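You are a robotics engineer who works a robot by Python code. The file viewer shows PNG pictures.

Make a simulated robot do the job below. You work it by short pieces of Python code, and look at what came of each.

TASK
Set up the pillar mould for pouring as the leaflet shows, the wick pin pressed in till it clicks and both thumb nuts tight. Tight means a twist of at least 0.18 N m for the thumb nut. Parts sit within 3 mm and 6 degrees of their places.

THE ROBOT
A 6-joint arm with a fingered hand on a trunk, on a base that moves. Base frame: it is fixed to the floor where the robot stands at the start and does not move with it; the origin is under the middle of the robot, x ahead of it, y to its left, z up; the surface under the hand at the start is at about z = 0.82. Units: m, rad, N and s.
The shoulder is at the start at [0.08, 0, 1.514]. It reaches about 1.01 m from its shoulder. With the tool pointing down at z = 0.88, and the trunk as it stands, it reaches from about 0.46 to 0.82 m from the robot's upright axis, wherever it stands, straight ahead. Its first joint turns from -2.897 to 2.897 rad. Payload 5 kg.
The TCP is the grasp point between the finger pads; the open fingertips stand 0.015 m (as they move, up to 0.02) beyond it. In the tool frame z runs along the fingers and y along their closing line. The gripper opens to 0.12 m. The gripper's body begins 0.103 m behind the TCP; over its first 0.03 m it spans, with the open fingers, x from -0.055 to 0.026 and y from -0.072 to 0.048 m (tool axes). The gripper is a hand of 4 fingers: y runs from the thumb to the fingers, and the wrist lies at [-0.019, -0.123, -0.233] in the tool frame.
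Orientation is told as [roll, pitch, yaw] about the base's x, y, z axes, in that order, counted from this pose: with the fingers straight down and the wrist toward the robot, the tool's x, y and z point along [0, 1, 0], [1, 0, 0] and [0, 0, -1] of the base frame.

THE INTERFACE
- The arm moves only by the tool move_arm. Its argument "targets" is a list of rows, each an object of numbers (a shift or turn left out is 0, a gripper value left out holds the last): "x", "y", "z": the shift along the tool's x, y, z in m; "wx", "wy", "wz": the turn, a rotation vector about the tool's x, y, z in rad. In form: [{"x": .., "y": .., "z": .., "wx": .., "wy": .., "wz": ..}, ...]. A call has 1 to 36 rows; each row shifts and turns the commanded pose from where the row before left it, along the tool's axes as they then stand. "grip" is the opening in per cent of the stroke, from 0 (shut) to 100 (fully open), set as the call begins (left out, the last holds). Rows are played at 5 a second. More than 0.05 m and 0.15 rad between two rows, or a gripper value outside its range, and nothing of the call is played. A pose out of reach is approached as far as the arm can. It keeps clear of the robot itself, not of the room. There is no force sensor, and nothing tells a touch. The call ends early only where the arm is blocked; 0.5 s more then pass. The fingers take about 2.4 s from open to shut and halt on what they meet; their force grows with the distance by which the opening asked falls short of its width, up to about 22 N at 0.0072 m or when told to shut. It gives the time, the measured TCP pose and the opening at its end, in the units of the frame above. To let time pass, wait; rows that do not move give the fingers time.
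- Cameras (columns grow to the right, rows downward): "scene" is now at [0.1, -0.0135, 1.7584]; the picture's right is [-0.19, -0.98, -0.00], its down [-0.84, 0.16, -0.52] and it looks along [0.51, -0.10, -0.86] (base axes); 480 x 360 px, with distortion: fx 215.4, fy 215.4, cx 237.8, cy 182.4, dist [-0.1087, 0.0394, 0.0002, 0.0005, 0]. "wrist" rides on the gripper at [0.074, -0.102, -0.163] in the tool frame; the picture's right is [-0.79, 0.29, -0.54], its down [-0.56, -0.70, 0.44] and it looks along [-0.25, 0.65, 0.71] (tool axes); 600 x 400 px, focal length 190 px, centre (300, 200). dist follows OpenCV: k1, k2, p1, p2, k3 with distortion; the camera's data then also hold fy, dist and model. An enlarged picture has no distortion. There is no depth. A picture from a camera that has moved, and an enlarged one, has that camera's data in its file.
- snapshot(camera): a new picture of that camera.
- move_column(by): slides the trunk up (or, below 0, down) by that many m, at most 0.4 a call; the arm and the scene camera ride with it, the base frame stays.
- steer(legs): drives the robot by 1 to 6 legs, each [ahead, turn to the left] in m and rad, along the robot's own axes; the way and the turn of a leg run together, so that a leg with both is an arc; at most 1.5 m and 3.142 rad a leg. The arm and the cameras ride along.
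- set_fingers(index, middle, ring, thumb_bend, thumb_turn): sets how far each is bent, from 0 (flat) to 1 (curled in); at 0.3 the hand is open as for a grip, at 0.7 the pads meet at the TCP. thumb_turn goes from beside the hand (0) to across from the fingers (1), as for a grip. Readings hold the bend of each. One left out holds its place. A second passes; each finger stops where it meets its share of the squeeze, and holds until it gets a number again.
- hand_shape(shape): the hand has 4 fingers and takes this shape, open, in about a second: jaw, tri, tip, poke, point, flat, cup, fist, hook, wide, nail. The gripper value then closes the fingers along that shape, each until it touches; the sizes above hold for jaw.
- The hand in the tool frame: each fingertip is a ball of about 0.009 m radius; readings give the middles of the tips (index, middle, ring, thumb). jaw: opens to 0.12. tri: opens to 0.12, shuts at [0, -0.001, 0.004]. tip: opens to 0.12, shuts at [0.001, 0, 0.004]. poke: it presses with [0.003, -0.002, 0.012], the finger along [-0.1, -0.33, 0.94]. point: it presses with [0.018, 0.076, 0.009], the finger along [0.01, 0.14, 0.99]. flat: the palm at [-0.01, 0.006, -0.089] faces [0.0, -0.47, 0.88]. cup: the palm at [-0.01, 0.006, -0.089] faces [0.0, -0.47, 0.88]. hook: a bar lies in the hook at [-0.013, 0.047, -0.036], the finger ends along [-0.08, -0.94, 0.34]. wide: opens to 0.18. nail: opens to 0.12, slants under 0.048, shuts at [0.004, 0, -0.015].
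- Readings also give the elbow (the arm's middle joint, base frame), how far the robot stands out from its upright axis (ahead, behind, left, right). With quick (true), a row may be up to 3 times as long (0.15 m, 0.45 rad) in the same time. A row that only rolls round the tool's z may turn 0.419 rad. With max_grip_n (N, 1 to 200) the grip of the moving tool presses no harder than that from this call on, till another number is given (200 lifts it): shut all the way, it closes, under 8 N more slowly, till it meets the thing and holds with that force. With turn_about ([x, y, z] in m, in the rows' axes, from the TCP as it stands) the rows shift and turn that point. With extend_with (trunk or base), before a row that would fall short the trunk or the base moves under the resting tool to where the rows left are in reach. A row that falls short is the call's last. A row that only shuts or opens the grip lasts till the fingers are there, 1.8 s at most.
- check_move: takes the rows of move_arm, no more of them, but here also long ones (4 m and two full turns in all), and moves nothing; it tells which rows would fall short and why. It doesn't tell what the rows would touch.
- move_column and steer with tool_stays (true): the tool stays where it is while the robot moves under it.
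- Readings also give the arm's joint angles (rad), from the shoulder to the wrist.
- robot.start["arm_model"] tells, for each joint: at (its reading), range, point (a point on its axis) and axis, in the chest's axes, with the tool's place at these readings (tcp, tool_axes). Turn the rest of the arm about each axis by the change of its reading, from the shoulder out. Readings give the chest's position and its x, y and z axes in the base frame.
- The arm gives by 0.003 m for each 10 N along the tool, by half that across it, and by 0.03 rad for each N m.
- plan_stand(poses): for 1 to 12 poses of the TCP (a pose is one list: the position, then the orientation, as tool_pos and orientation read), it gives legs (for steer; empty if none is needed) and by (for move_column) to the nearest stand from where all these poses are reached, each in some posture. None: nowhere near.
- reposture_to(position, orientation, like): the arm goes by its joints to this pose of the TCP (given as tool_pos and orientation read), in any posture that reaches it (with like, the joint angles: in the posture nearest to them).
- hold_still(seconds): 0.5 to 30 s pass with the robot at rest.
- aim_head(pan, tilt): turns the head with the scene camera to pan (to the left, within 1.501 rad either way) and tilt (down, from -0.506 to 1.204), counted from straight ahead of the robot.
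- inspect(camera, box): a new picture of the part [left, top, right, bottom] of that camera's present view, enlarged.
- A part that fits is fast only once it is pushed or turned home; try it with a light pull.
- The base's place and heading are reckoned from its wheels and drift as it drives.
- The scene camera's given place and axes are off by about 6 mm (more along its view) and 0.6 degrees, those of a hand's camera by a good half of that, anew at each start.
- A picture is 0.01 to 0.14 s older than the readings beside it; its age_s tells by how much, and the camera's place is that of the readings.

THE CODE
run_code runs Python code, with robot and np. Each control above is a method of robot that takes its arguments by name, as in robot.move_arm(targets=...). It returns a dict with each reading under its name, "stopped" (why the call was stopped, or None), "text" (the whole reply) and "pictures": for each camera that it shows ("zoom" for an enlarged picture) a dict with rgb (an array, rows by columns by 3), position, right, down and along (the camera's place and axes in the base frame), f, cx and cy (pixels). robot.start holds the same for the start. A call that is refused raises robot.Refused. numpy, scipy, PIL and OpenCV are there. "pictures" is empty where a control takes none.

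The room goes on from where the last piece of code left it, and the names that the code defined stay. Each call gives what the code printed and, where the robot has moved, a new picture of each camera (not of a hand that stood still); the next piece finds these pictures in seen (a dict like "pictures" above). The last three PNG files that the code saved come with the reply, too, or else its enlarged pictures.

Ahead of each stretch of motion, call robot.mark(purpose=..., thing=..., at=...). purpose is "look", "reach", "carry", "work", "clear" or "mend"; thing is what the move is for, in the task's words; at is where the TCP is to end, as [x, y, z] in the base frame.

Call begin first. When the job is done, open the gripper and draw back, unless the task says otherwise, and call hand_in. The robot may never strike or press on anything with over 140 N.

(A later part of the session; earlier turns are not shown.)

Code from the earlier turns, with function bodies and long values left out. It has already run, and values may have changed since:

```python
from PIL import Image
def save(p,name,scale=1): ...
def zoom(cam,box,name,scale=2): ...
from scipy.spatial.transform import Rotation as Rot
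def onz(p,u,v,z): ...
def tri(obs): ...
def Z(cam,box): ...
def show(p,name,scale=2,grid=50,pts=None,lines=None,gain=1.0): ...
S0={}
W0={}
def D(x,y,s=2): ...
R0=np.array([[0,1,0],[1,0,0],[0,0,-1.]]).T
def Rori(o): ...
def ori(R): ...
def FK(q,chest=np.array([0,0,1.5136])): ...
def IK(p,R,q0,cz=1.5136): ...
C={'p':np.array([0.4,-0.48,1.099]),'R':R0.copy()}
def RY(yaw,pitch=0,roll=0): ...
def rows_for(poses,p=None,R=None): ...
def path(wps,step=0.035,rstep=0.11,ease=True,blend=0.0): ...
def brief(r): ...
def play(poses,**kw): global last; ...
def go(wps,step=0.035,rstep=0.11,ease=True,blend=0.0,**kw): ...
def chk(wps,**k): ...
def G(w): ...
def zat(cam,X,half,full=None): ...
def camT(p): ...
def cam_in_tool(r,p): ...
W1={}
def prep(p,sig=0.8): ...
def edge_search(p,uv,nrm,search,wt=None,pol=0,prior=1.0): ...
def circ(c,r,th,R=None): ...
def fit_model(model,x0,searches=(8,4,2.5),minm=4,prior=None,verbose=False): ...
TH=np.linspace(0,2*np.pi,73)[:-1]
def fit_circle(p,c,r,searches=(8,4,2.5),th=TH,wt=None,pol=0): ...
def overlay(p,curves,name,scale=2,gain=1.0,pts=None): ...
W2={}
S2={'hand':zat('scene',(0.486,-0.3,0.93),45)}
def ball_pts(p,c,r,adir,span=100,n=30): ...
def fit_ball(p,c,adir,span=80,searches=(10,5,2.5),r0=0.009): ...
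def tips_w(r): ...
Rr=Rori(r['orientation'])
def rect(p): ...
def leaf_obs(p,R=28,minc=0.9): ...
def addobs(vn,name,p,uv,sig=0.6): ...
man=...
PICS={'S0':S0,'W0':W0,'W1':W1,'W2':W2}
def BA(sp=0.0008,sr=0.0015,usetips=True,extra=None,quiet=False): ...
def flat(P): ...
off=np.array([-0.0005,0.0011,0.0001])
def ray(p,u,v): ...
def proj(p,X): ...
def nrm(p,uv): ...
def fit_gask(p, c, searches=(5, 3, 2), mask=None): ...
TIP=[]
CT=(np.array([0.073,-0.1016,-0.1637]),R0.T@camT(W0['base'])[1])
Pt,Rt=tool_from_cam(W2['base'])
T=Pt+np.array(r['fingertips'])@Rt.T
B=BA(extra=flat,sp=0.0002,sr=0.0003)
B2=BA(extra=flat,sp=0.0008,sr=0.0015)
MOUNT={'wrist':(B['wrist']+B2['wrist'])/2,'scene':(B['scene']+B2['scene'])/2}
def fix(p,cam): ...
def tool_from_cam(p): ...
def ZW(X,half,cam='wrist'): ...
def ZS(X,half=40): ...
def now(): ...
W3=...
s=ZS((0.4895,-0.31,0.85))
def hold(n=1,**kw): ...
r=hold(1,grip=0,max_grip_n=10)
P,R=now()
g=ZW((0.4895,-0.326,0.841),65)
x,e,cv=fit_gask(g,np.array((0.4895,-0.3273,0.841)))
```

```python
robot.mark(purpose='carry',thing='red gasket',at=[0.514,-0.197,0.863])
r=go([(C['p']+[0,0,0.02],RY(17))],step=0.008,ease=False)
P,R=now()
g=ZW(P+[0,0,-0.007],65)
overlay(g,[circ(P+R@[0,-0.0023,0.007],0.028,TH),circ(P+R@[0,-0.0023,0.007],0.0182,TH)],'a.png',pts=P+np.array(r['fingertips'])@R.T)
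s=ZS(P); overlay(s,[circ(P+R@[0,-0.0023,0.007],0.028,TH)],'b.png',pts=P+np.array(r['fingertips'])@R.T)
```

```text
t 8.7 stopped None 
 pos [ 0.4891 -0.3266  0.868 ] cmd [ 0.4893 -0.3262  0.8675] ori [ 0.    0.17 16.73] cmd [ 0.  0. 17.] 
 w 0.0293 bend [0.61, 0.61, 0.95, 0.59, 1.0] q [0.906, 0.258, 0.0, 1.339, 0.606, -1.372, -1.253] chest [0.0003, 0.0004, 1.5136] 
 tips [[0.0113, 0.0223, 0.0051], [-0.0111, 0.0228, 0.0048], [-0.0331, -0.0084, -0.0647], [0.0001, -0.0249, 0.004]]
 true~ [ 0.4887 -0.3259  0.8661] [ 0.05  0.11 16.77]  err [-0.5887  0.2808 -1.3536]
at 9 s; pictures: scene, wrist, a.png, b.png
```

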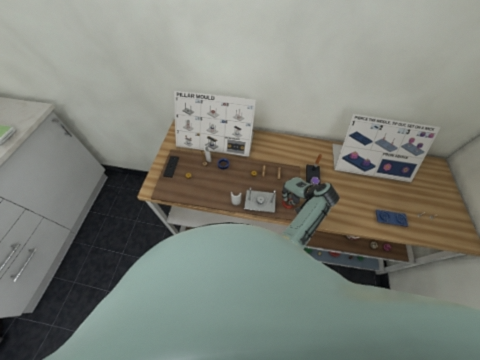

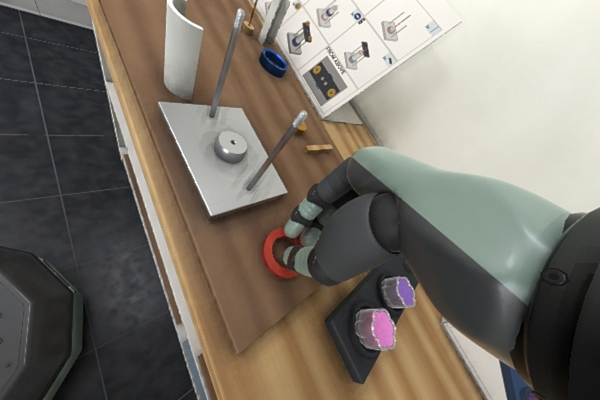

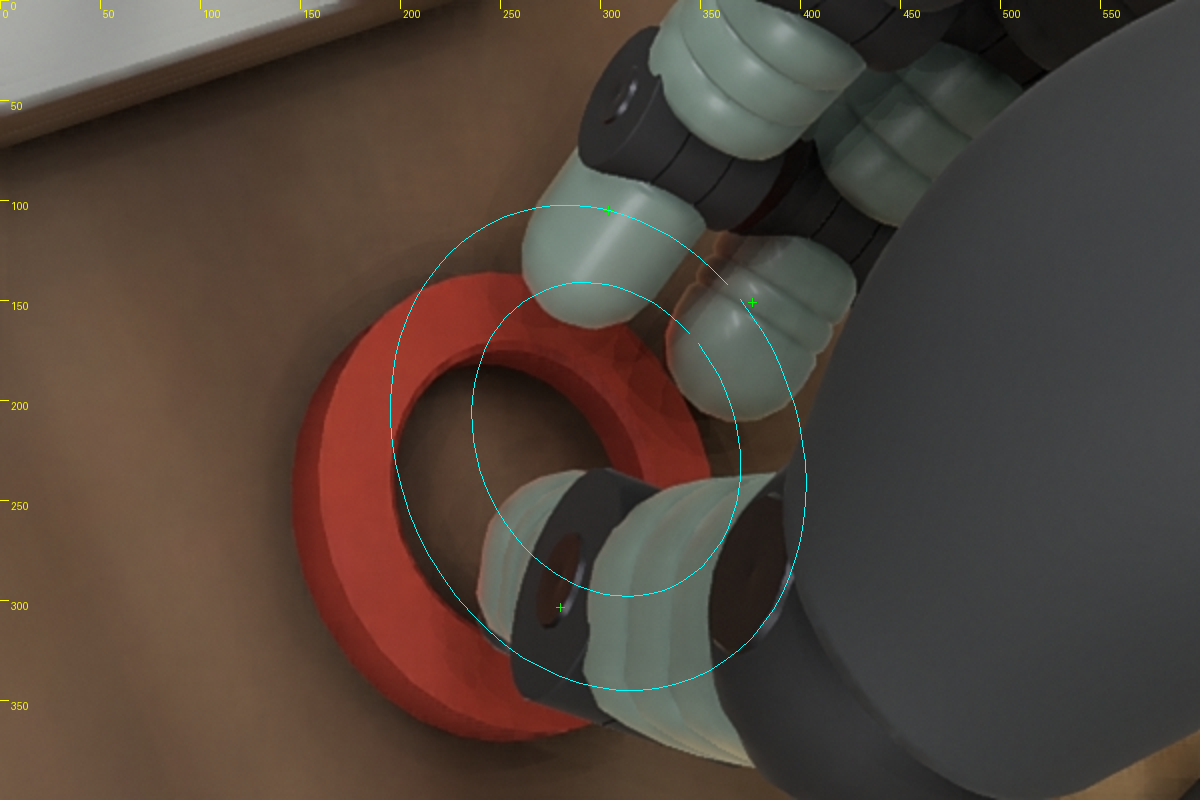

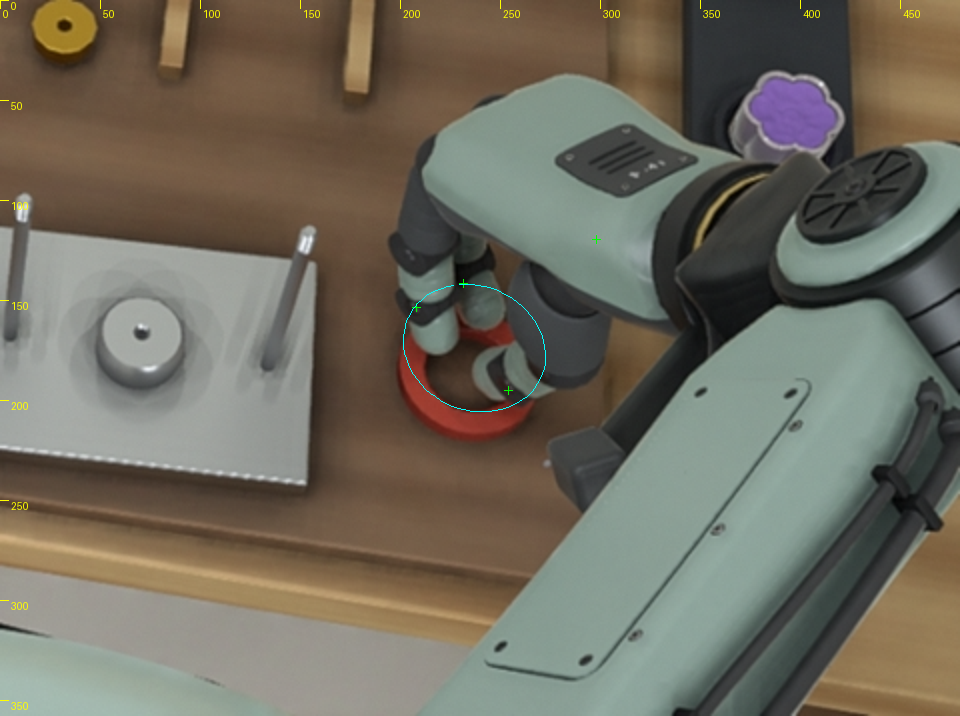

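```python
W4={'g6':ZW((0.487,-0.328,0.841),65),'b6':ZW((0.514,-0.197,0.865),100),'leaf':fix(Z('wrist',[240,0,440,140]),'wrist')}
def fit_gask2(p,c,R=np.eye(3),searches=(6,3,2),free=(0,1,2),rng=((-1.3,1.3),(-1.3,1.3)),ro=0.028,ri=0.0182,h=0.008,prior=None):
    o=np.array(p['position']); l=R.T@(o-c); a=np.arctan2(l[1],l[0]); near=a+np.linspace(*rng[0],30); far=a+np.pi+np.linspace(*rng[1],30)
    def mod(y):
        x=np.zeros(5); x[list(free)]=y; Q=Rot.from_rotvec([x[3],x[4],0]).as_matrix()@R
        ct=c+x[:3]; cb=ct-h*Q[:,2]; w=(1,-.7,-.3)
        return [(p,circ(ct,ro,far,Q),w,0),(p,circ(cb,ro,near,Q),w,0),(p,circ(ct,ri,near,Q),w,0),(p,circ(cb,ri,far,Q),w,0),(p,circ(ct,ro,near,Q),None,0)]
    y,e,n=fit_model(mod,np.zeros(len(free)),searches,prior=prior)
    x=np.zeros(5); x[list(free)]=y
    return c+x[:3],x[3:],e,[m[1] for m in mod(y)]
for nm,p,c in (('W0',fix(W0['g6'],'wrist'),(0.4895,-0.326,0.841)),('W1',fix(W1['g6'],'wrist'),(0.4895,-0.326,0.841)),('W2',fix(W2['g6'],'wrist'),(0.4895,-0.326,0.841)),('W3',W3['g6'],(0.489,-0.327,0.841)),('W4',W4['g6'],(0.4868,-0.3278,0.841))):
    cc,t,e,cv=fit_gask2(p,np.array(c)); print(nm,cc,e,p['position'])
overlay(p,cv,'a.png')
for nm,p in (('W0',fix(W0['b6'],'wrist')),('W1',fix(W1['b6'],'wrist')),('W2',fix(W2['b6'],'wrist')),('W3',W3['b6']),('W4',W4['b6'])):
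    print(nm,fit_circle(p,np.array((0.514,-0.197,0.865)),0.0155,searches=(6,3,2)))
```

```text
W0 [ 0.4906 -0.3258  0.8401] 0.19160942464079378 [ 0.3002 -0.4045  1.2602]
W1 [ 0.4898 -0.327   0.8404] 0.16614520442459538 [ 0.3623 -0.2916  1.1607]
W2 [ 0.4896 -0.3258  0.8405] 0.2056643311546486 [ 0.3684 -0.2848  1.0762]
W3 [ 0.4901 -0.3278  0.8393] 0.3185690338364095 [ 0.3717 -0.2851  1.009 ]
W4 [ 0.4858 -0.328   0.839 ] 0.293338519771862 [ 0.3719 -0.2835  1.0275]
W0 (array([ 0.5146, -0.1968,  0.865 ]), np.float64(0.01543498106991673), 0.13638760384624998)
W1 (array([ 0.5142, -0.1975,  0.865 ]), np.float64(0.015451411284459869), 0.13399302881598021)
W2 (array([ 0.5139, -0.1963,  0.865 ]), np.float64(0.015448905377092832), 0.13004907271035568)
W3 (array([ 0.513 , -0.1992,  0.865 ]), np.float64(0.015282664245945203), 0.13578302518114005)
W4 (array([ 0.5131, -0.1978,  0.865 ]), np.float64(0.015281525317923171), 0.13426367624140112)
at 9 s; pictures: a.png
```

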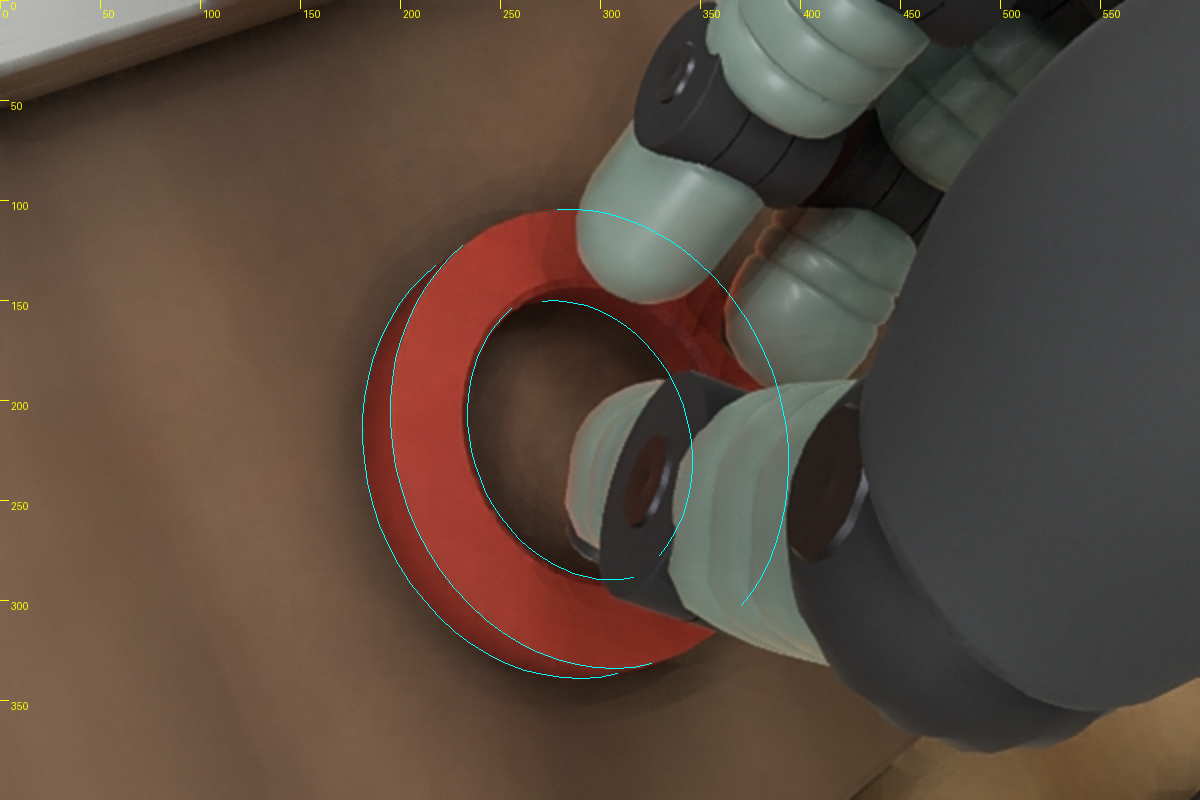

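```python
robot.mark(purpose='mend',thing='red gasket',at=[0.4862,-0.328,0.843])
r=hold(1,grip=G(0.07))
r=go([((0.4862,-0.3276,0.8430),RY(17))],step=0.008)
P,R=now()
g=ZW((0.486,-0.328,0.838),65); cc,t,e,cv=fit_gask2(g,np.array((0.486,-0.328,0.839))); print(cc,e,R.T@(cc-P))
overlay(g,cv,'a.png',pts=P+np.array(r['fingertips'])@R.T)
```

```text
t 11.0 stopped None 
 pos [ 0.4891 -0.3267  0.8679] cmd [ 0.4893 -0.3262  0.8675] ori [ 0.    0.17 16.73] cmd [ 0.  0. 17.] 
 w 0.0673 bend [0.47, 0.47, 0.95, 0.48, 1.0] q [0.906, 0.258, 0.0, 1.339, 0.606, -1.372, -1.253] chest [0.0004, 0.0003, 1.5136] 
 tips [[0.0122, 0.0447, 0.0048], [-0.0112, 0.0443, 0.0048], [-0.0331, -0.0084, -0.0647], [-0.0003, -0.044, 0.0044]]
t 12.3 stopped None 
 pos [ 0.4857 -0.3271  0.847 ] cmd [ 0.4862 -0.3276  0.843 ] ori [-0.11 -0.11 16.84] cmd [ 0.  0. 17.] 
 w 0.0674 bend [0.46, 0.47, 0.95, 0.48, 1.0] q [0.915, 0.265, 0.0, 1.264, 0.62, -1.319, -1.3] chest [-0.0005, -0.0002, 1.5138] 
 tips [[0.0122, 0.0447, 0.0048], [-0.0106, 0.0442, 0.0045], [-0.0331, -0.0084, -0.0647], [-0.0003, -0.044, 0.0044]]
 true~ [ 0.4872 -0.3276  0.8465] [-0.06 -0.21 16.82]  err [0.9975 0.0351 3.4701]
[ 0.4865 -0.3279  0.8399] 0.2634341394453618 [-0.0001 -0.0008  0.0065]
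at 12 s; pictures: scene, wrist, a.png
```

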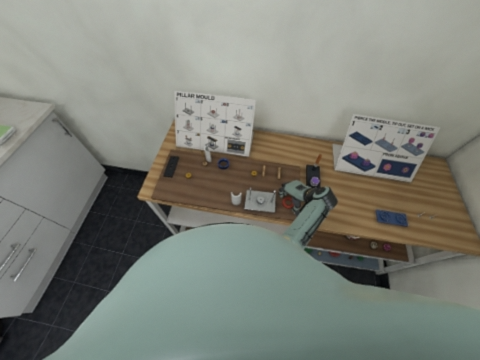

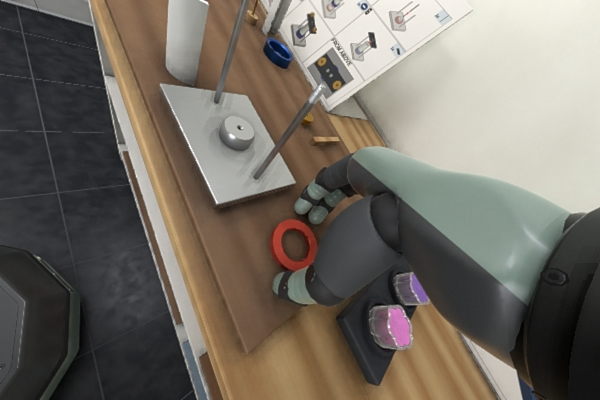

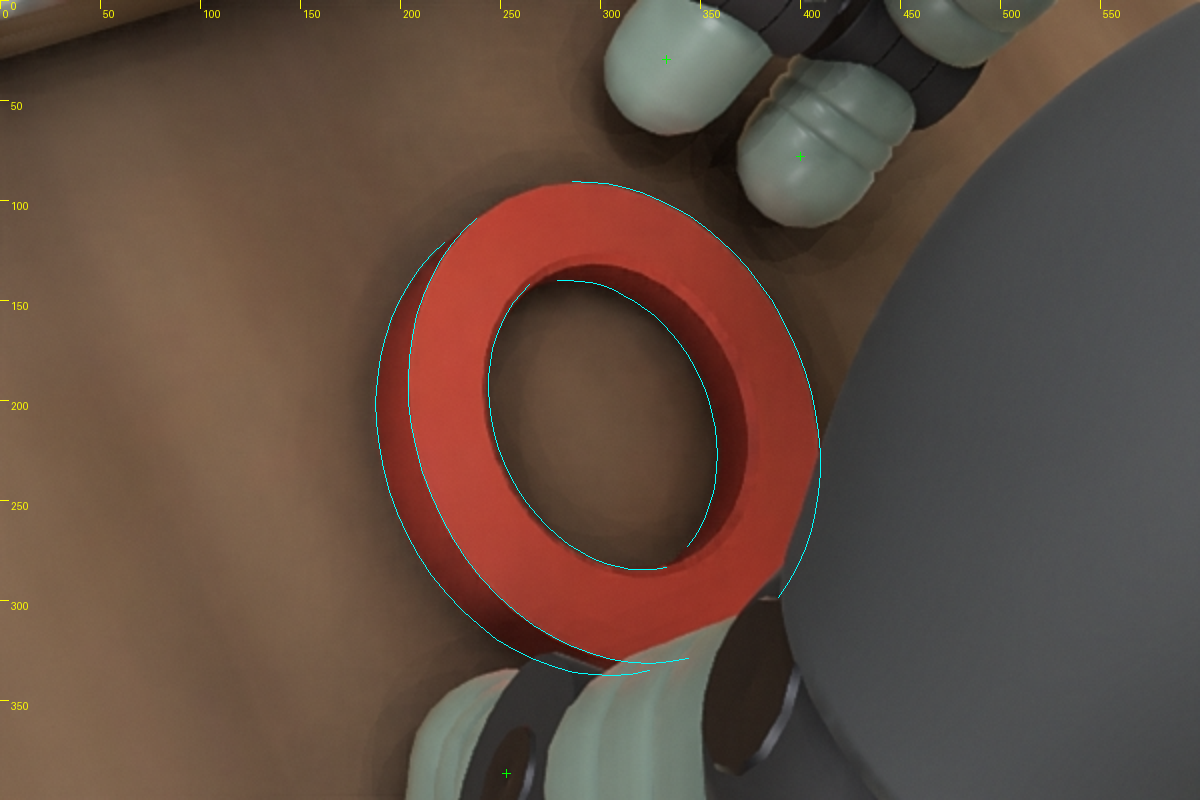

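```python
T=P+np.array(r['fingertips'])@R.T
g=ZW(T[3],50); overlay(g,[ball_pts(g,T[3],0.009,np.array([0,0,-1.]),180),circ([T[3][0],T[3][1],0.833],0.003,TH)],'a.png',pts=T,gain=1.5)
g=ZW((T[0]+T[1])/2,50); overlay(g,[ball_pts(g,T[i],0.009,np.array([0,0,-1.]),180) for i in (0,1)],'b.png',pts=T,gain=1.5)
s=ZS(P,30); overlay(s,[],'c.png',pts=T,gain=1.3)
```

```text
at 12 s; pictures: a.png, b.png, c.png
```

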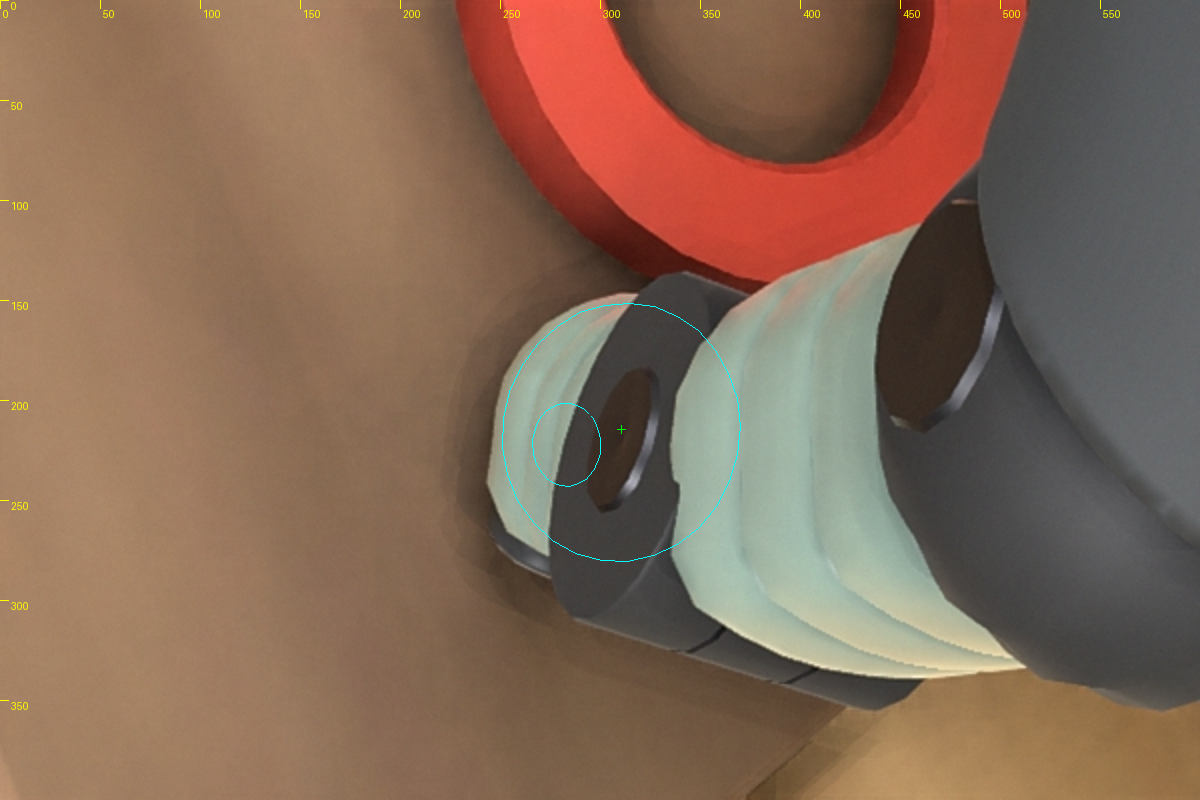

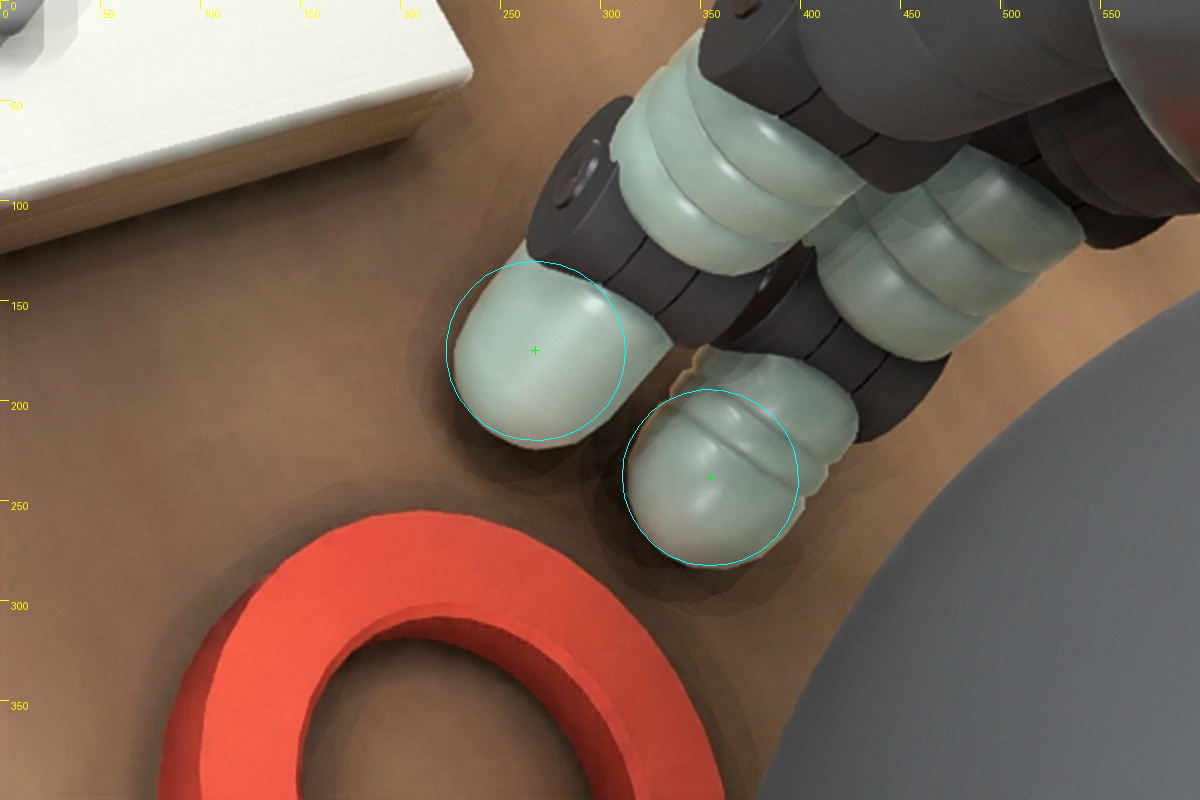

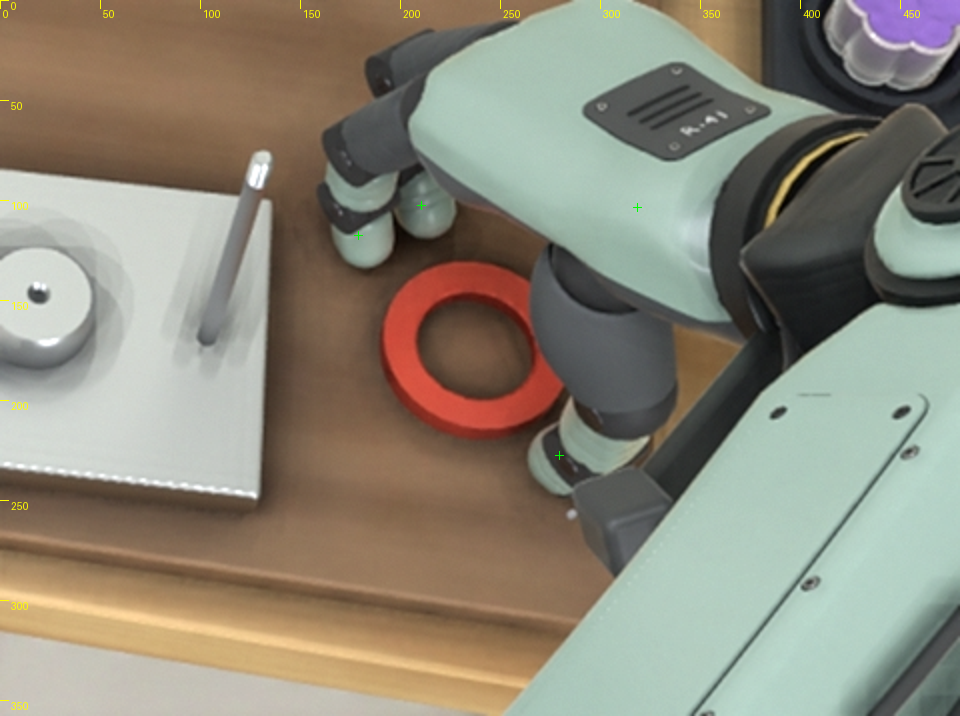

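```python
def Rx(a): return Rot.from_rotvec([np.radians(a),0,0]).as_matrix()
def Ry(a): return Rot.from_rotvec([0,np.radians(a),0]).as_matrix()
def Rz(a): return Rot.from_rotvec([0,0,np.radians(a)]).as_matrix()
Rg=RY(17)@Rx(-1)
r=play([(np.array((0.4862,-0.3276,0.8450)),Rg)]*9,grip=0,max_grip_n=6)
P,R=now()
T=P+np.array(r['fingertips'])@R.T
g=ZW((0.486,-0.328,0.838),65); cc,t,e,cv=fit_gask2(g,np.array((0.486,-0.328,0.8399)),searches=(10,6,3,2)); print(cc,e,R.T@(cc-P)); print(np.linalg.norm((T-cc)[:,:2],axis=1),T[:,2])
overlay(g,cv,'a.png',pts=T,gain=1.3)
```

```text
t 14.4 stopped None 
 pos [ 0.485  -0.3282  0.8471] cmd [ 0.4862 -0.3276  0.845 ] ori [-0.06 -0.46 16.9 ] cmd [ 0. -1. 17.] 
 w 0.0458 bend [0.57, 0.57, 0.99, 0.53, 1.0] q [0.92, 0.264, 0.0, 1.265, 0.628, -1.325, -1.306] chest [-0.0013, -0.0001, 1.5146] 
 tips [[0.0115, 0.0282, 0.0051], [-0.0116, 0.0285, 0.0037], [-0.0335, -0.0081, -0.0729], [0.0006, -0.0389, 0.0036]]
 true~ [ 0.4854 -0.3285  0.8466] [ 0.15 -0.51 16.79]  err [-0.8497 -0.9088  1.6374]
[ 0.481  -0.3293  0.8399] 0.40693652855838147 [ 0.0005 -0.0045  0.0067]
[0.0344 0.0351 0.0345 0.0345] [0.8418 0.8432 0.9194 0.8427]
at 14 s; pictures: scene, wrist, a.png
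```

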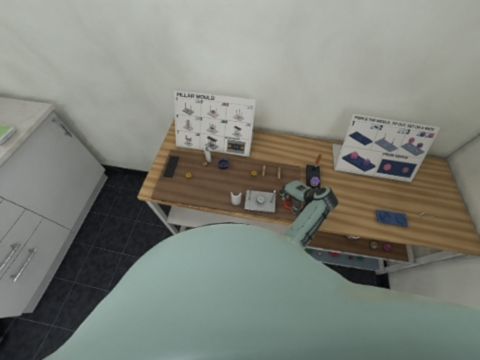

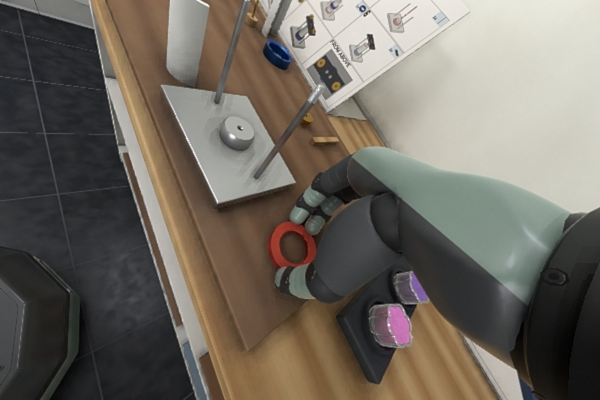

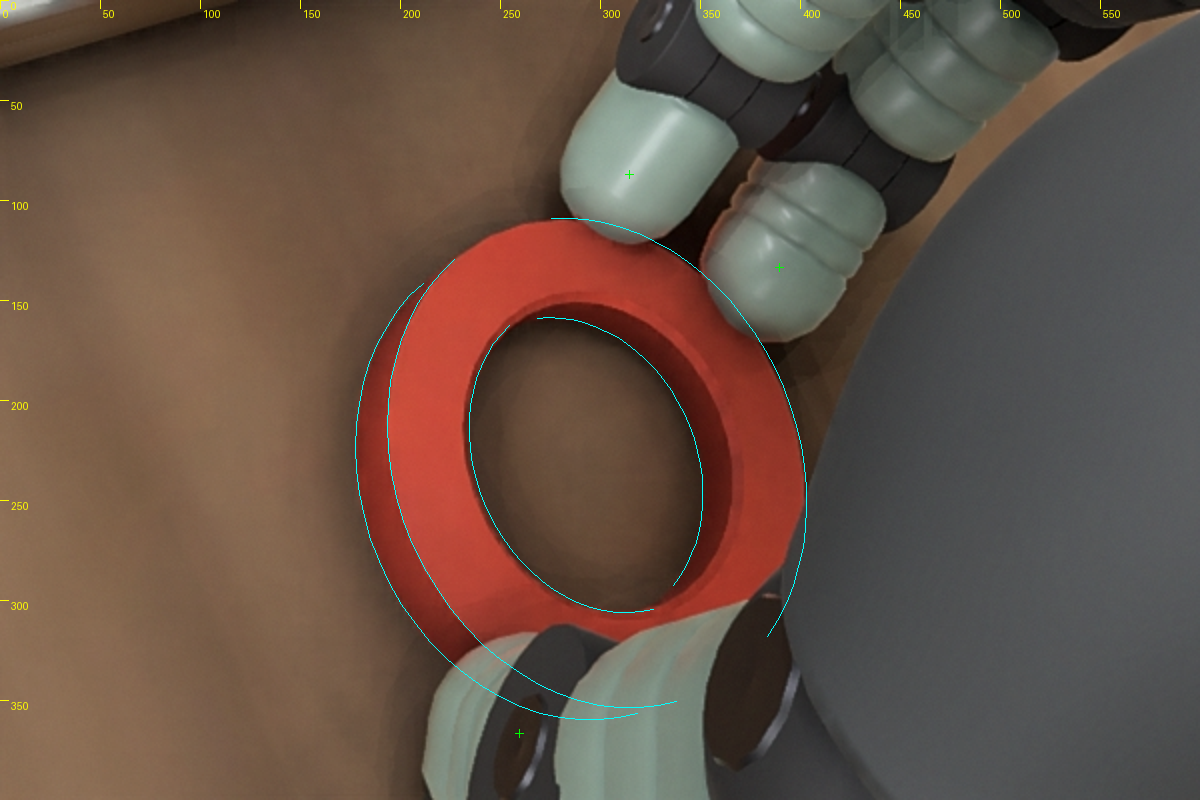

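```python
robot.mark(purpose='carry',thing='red gasket',at=[0.514,-0.197,0.863])
p0=C['p'].copy()
r=play([(p0+[0,0,dz],Rg) for dz in (0.003,0.007,0.013,0.02)])
P,R=now()
T=P+np.array(r['fingertips'])@R.T
g=ZW(P+[0,0,-0.007],65); cc,t,e,cv=fit_gask2(g,P+R@[0.0005,-0.003,0.0067],searches=(10,6,3,2),free=(0,1,2,3,4)); print(cc,t,e,R.T@(cc-P)); print(np.linalg.norm((T-cc)[:,:2],axis=1),T[:,2])
overlay(g,cv,'a.png',pts=T,gain=1.3)
```

```text
t 15.6 stopped None 
 pos [ 0.4863 -0.3272  0.8655] cmd [ 0.4862 -0.3276  0.865 ] ori [-0.11 -0.92 16.84] cmd [ 0. -1. 17.] 
 w 0.0453 bend [0.57, 0.57, 1.0, 0.53, 1.0] q [0.922, 0.253, 0.0, 1.33, 0.63, -1.365, -1.279] chest [-0.0005, -0.0005, 1.513] 
 tips [[0.0106, 0.0285, 0.005], [-0.0114, 0.0276, 0.0055], [-0.0331, -0.0075, -0.0735], [0.0001, -0.0385, 0.0041]]
 true~ [ 0.4863 -0.3272  0.8654] [ 0.   -1.01 16.85]  err [0.0507 0.4306 0.4064]
[ 0.4836 -0.328   0.856 ] [ 0.0196 -0.0261] 0.2543937248268887 [ 0.     -0.003   0.0093]
[0.0331 0.0326 0.0337 0.0356] [0.8609 0.8604 0.9388 0.8606]
at 16 s; pictures: scene, wrist, a.png
```

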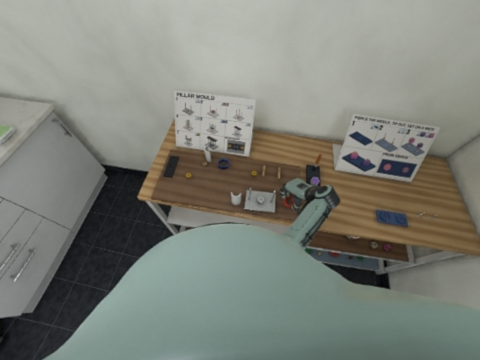

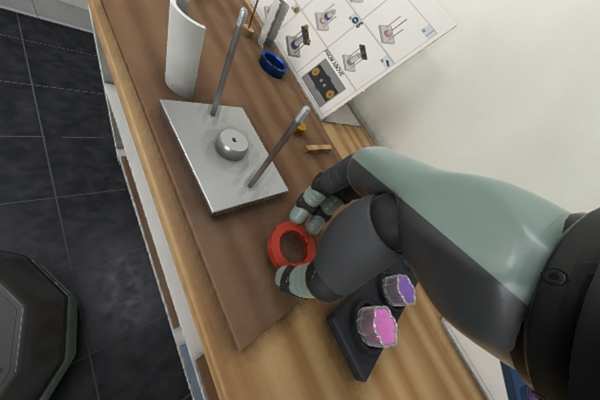

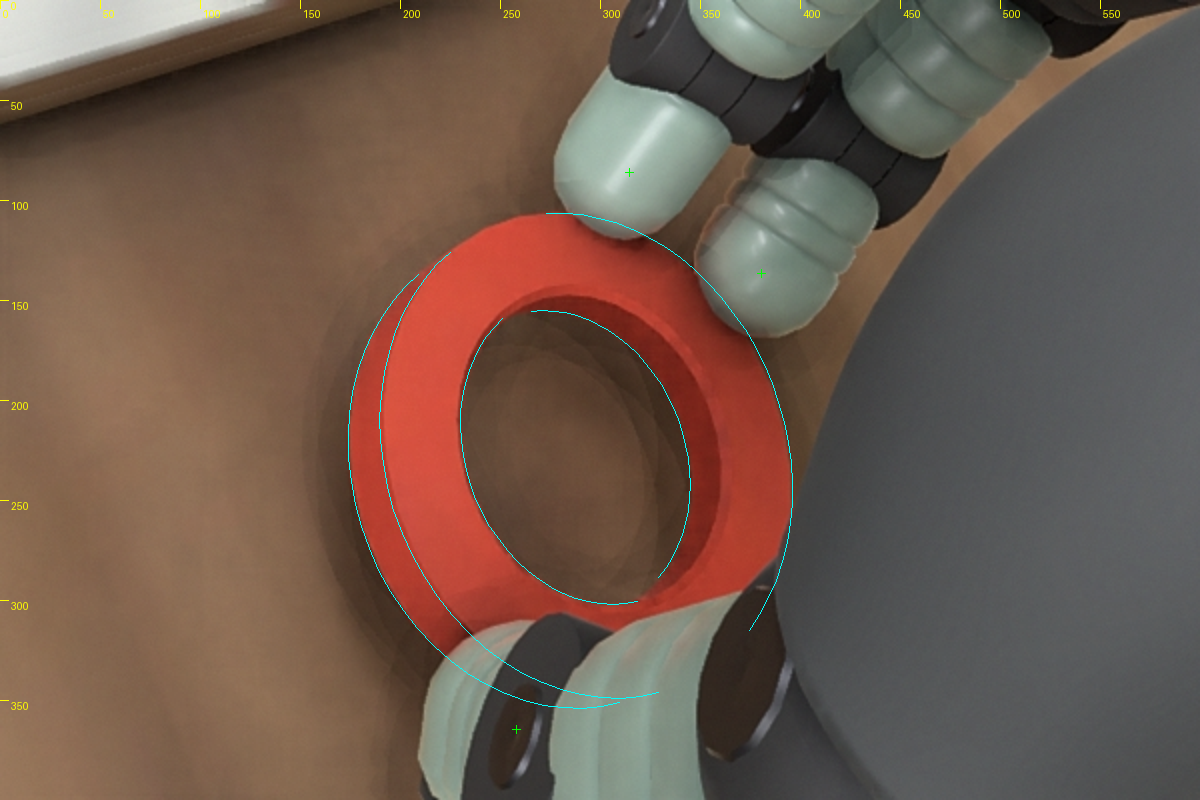

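```python
box=[235,200,355,280]
a=Z('wrist',box); rr=robot.hold_still(seconds=1.5); b=Z('wrist',box); brief(rr)
P,R=now()
for im in (a,b):
    cc,t,e,cv=fit_gask2(fix(im,'wrist'),P+R@[0.0,-0.003,0.009],searches=(6,3,2),free=(0,1,2,3,4)); print(cc,t,e,R.T@(cc-P))
ga=a['rgb'].astype(float);gb=b['rgb'].astype(float)
Image.fromarray(np.clip(128+2*(gb*ga.mean()/gb.mean()-ga),0,255).astype(np.uint8)).resize((1200,800)).save('a.png')
```

```text
t 17.1 stopped None 
 pos [ 0.4863 -0.3276  0.8656] cmd [ 0.4862 -0.3276  0.865 ] ori [-0.11 -0.92 16.84] cmd [ 0. -1. 17.] 
 w 0.0453 bend [0.57, 0.57, 1.0, 0.53, 1.0] q [0.923, 0.255, 0.0, 1.328, 0.632, -1.365, -1.281] chest [-0.0004, -0.0006, 1.513] 
 tips [[0.0106, 0.0285, 0.005], [-0.0114, 0.0276, 0.0055], [-0.0331, -0.0075, -0.0735], [0.0001, -0.0385, 0.0041]]
 true~ [ 0.4863 -0.3275  0.8654] [ 0.03 -1.03 16.87]  err [0.079  0.0604 0.4061]
[ 0.4835 -0.328   0.8562] [ 0.0183 -0.0265] 0.2982542774597408 [ 0.0004 -0.0029  0.0092]
[ 0.4836 -0.3284  0.8561] [ 0.0188 -0.026 ] 0.36258562948836764 [-0.     -0.003   0.0093]
at 17 s; pictures: scene, wrist, a.png
```

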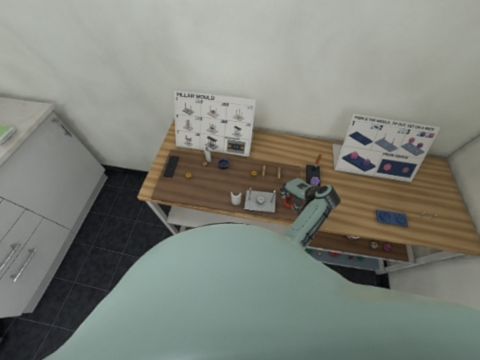

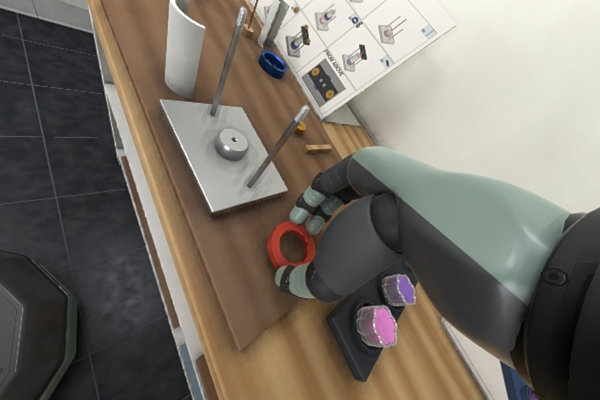

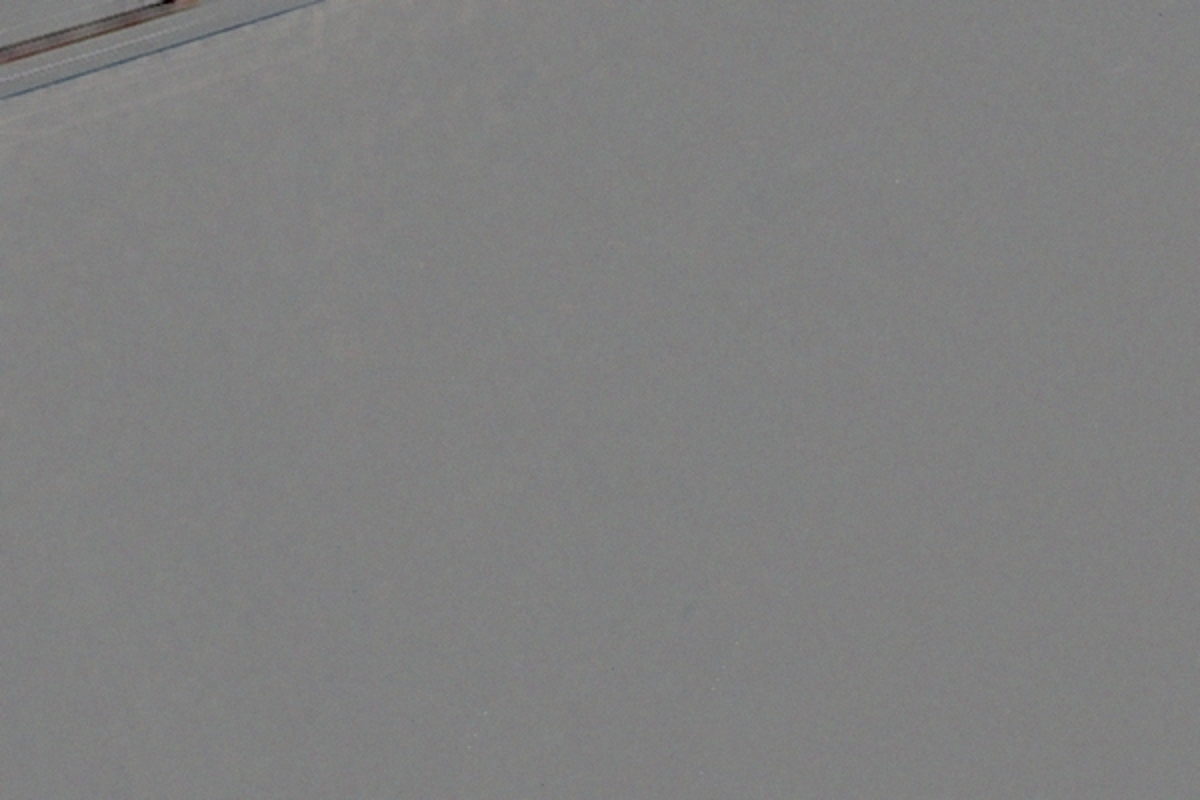

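```python
def moved(p,d):
    q=dict(p); Q=Rot.from_rotvec(d[3:]).as_matrix()
    q.update(position=p['position']+d[:3],right=Q@p['right'],down=Q@p['down'],along=Q@p['along']); return q
def seg(a,b,n=20): return np.linspace(np.array(a,float),np.array(b,float),n)
def cyl_sil(p,a,b,r,n=20):
    a=np.array(a,float);b=np.array(b,float);ax=(b-a)/np.linalg.norm(b-a); v=np.array(p['position'])-a; v-=ax*(v@ax); d=np.linalg.norm(v); v/=d; s=np.cross(ax,v)
    k=r/d; return [seg(a+r*(k*v+sg*np.sqrt(1-k*k)*s),b+r*(k*v+sg*np.sqrt(1-k*k)*s),n) for sg in (1,-1)]
BM=dict(cx=0.514,cy=-0.1968,yaw=np.radians(72.3),zp=0.848,hb=0.017,a=0.069,b=0.049,s=0.0518,rp=0.004,rb=0.0155,rh=0.0033,hp=0.114,rt=0.0027)
def bframe(m):
    u=np.array([np.cos(m['yaw']),np.sin(m['yaw']),0]); v=np.array([u[1],-u[0],0]); return np.array([m['cx'],m['cy'],m['zp']]),u,v
ez=np.array([0,0,1.])
def base_curves(p,m,parts=('edges','boss','hole','postL','postR','topL','topR'),prange=(0.008,0.095)):
    c,u,v=bframe(m); out=[]
    K=[c+i*m['a']*u+j*m['b']*v for i,j in ((1,-1),(1,1),(-1,1),(-1,-1))]
    for i,nm in enumerate(('eL','eF','eR','eN')):
        if 'edges' in parts or nm in parts: out.append(seg(K[i],K[(i+1)%4],30)[1:-1])
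    if 'boss' in parts: out.append(circ(c+m['hb']*ez,m['rb'],TH))
    if 'hole' in parts: out.append(circ(c+m['hb']*ez,m['rh'],TH[::3]))
    for nm,sg in (('L',1),('R',-1)):
        if 'post'+nm in parts: out+=cyl_sil(p,c+sg*m['s']*u+prange[0]*ez,c+sg*m['s']*u+prange[1]*ez,m['rp'])
        if 'top'+nm in parts: out.append(circ(c+sg*m['s']*u+m['hp']*ez,m['rt'],TH[::4]))
    return out
W5={'b6':ZW((0.514,-0.197,0.885),110)}
pics=[fix(W0['b6'],'wrist'),fix(W1['b6'],'wrist'),fix(W2['b6'],'wrist'),W3['b6'],W4['b6'],W5['b6'],fix(S0['base'],'scene')]
for p in pics: prep(p)
keys=list(BM)
def mod(x):
    m=dict(zip(keys,x[:len(keys)])); out=[]
    for i,p in enumerate(pics):
        q=moved(p,x[len(keys)+6*i:len(keys)+6*i+6]); out+=[(q,X,None,0) for X in base_curves(q,m)]
    return out
x0=np.r_[[BM[k] for k in keys],np.zeros(6*len(pics))]
sg=np.r_[[0.01]*len(keys),np.tile([0.0006]*3+[0.001]*3,len(pics)-1),[0.002]*3+[0.002]*3]
x,e,n=fit_model(mod,x0,searches=(5,3,2,1.5),prior=(x0,sg))
print(e,n); print({k:round(v,5) for k,v in zip(keys,x)}); print(x[len(keys):].reshape(-1,6))
m=dict(zip(keys,x))
for i,nm in ((5,'a.png'),(2,'b.png')):
    q=moved(pics[i],x[len(keys)+6*i:len(keys)+6*i+6]); overlay(q,base_curves(q,m),nm)
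```

```text
0.15065016758620142 2022
{'cx': np.float64(0.51499), 'cy': np.float64(-0.19744), 'yaw': np.float64(1.26261), 'zp': np.float64(0.84868), 'hb': np.float64(0.01646), 'a': np.float64(0.06958), 'b': np.float64(0.04954), 's': np.float64(0.05172), 'rp': np.float64(0.00293), 'rb': np.float64(0.01544), 'rh': np.float64(0.00334), 'hp': np.float64(0.11295), 'rt': np.float64(0.00203)}
[[-0.     -0.0004 -0.0001 -0.0009 -0.0016  0.0007]
 [ 0.0006  0.0006 -0.0001 -0.0018 -0.0011  0.0008]
 [ 0.0006 -0.0004 -0.0001 -0.0033 -0.0026  0.0003]
 [-0.0002  0.0015  0.0013 -0.0031 -0.0038 -0.0008]
 [-0.0001  0.0001  0.0015 -0.0022 -0.0031 -0.0014]
 [-0.0004 -0.0002 -0.0002 -0.0023 -0.0041 -0.0011]
 [ 0.0003  0.0006 -0.     -0.002  -0.0003  0.0014]]
at 17 s; pictures: a.png, b.png
```

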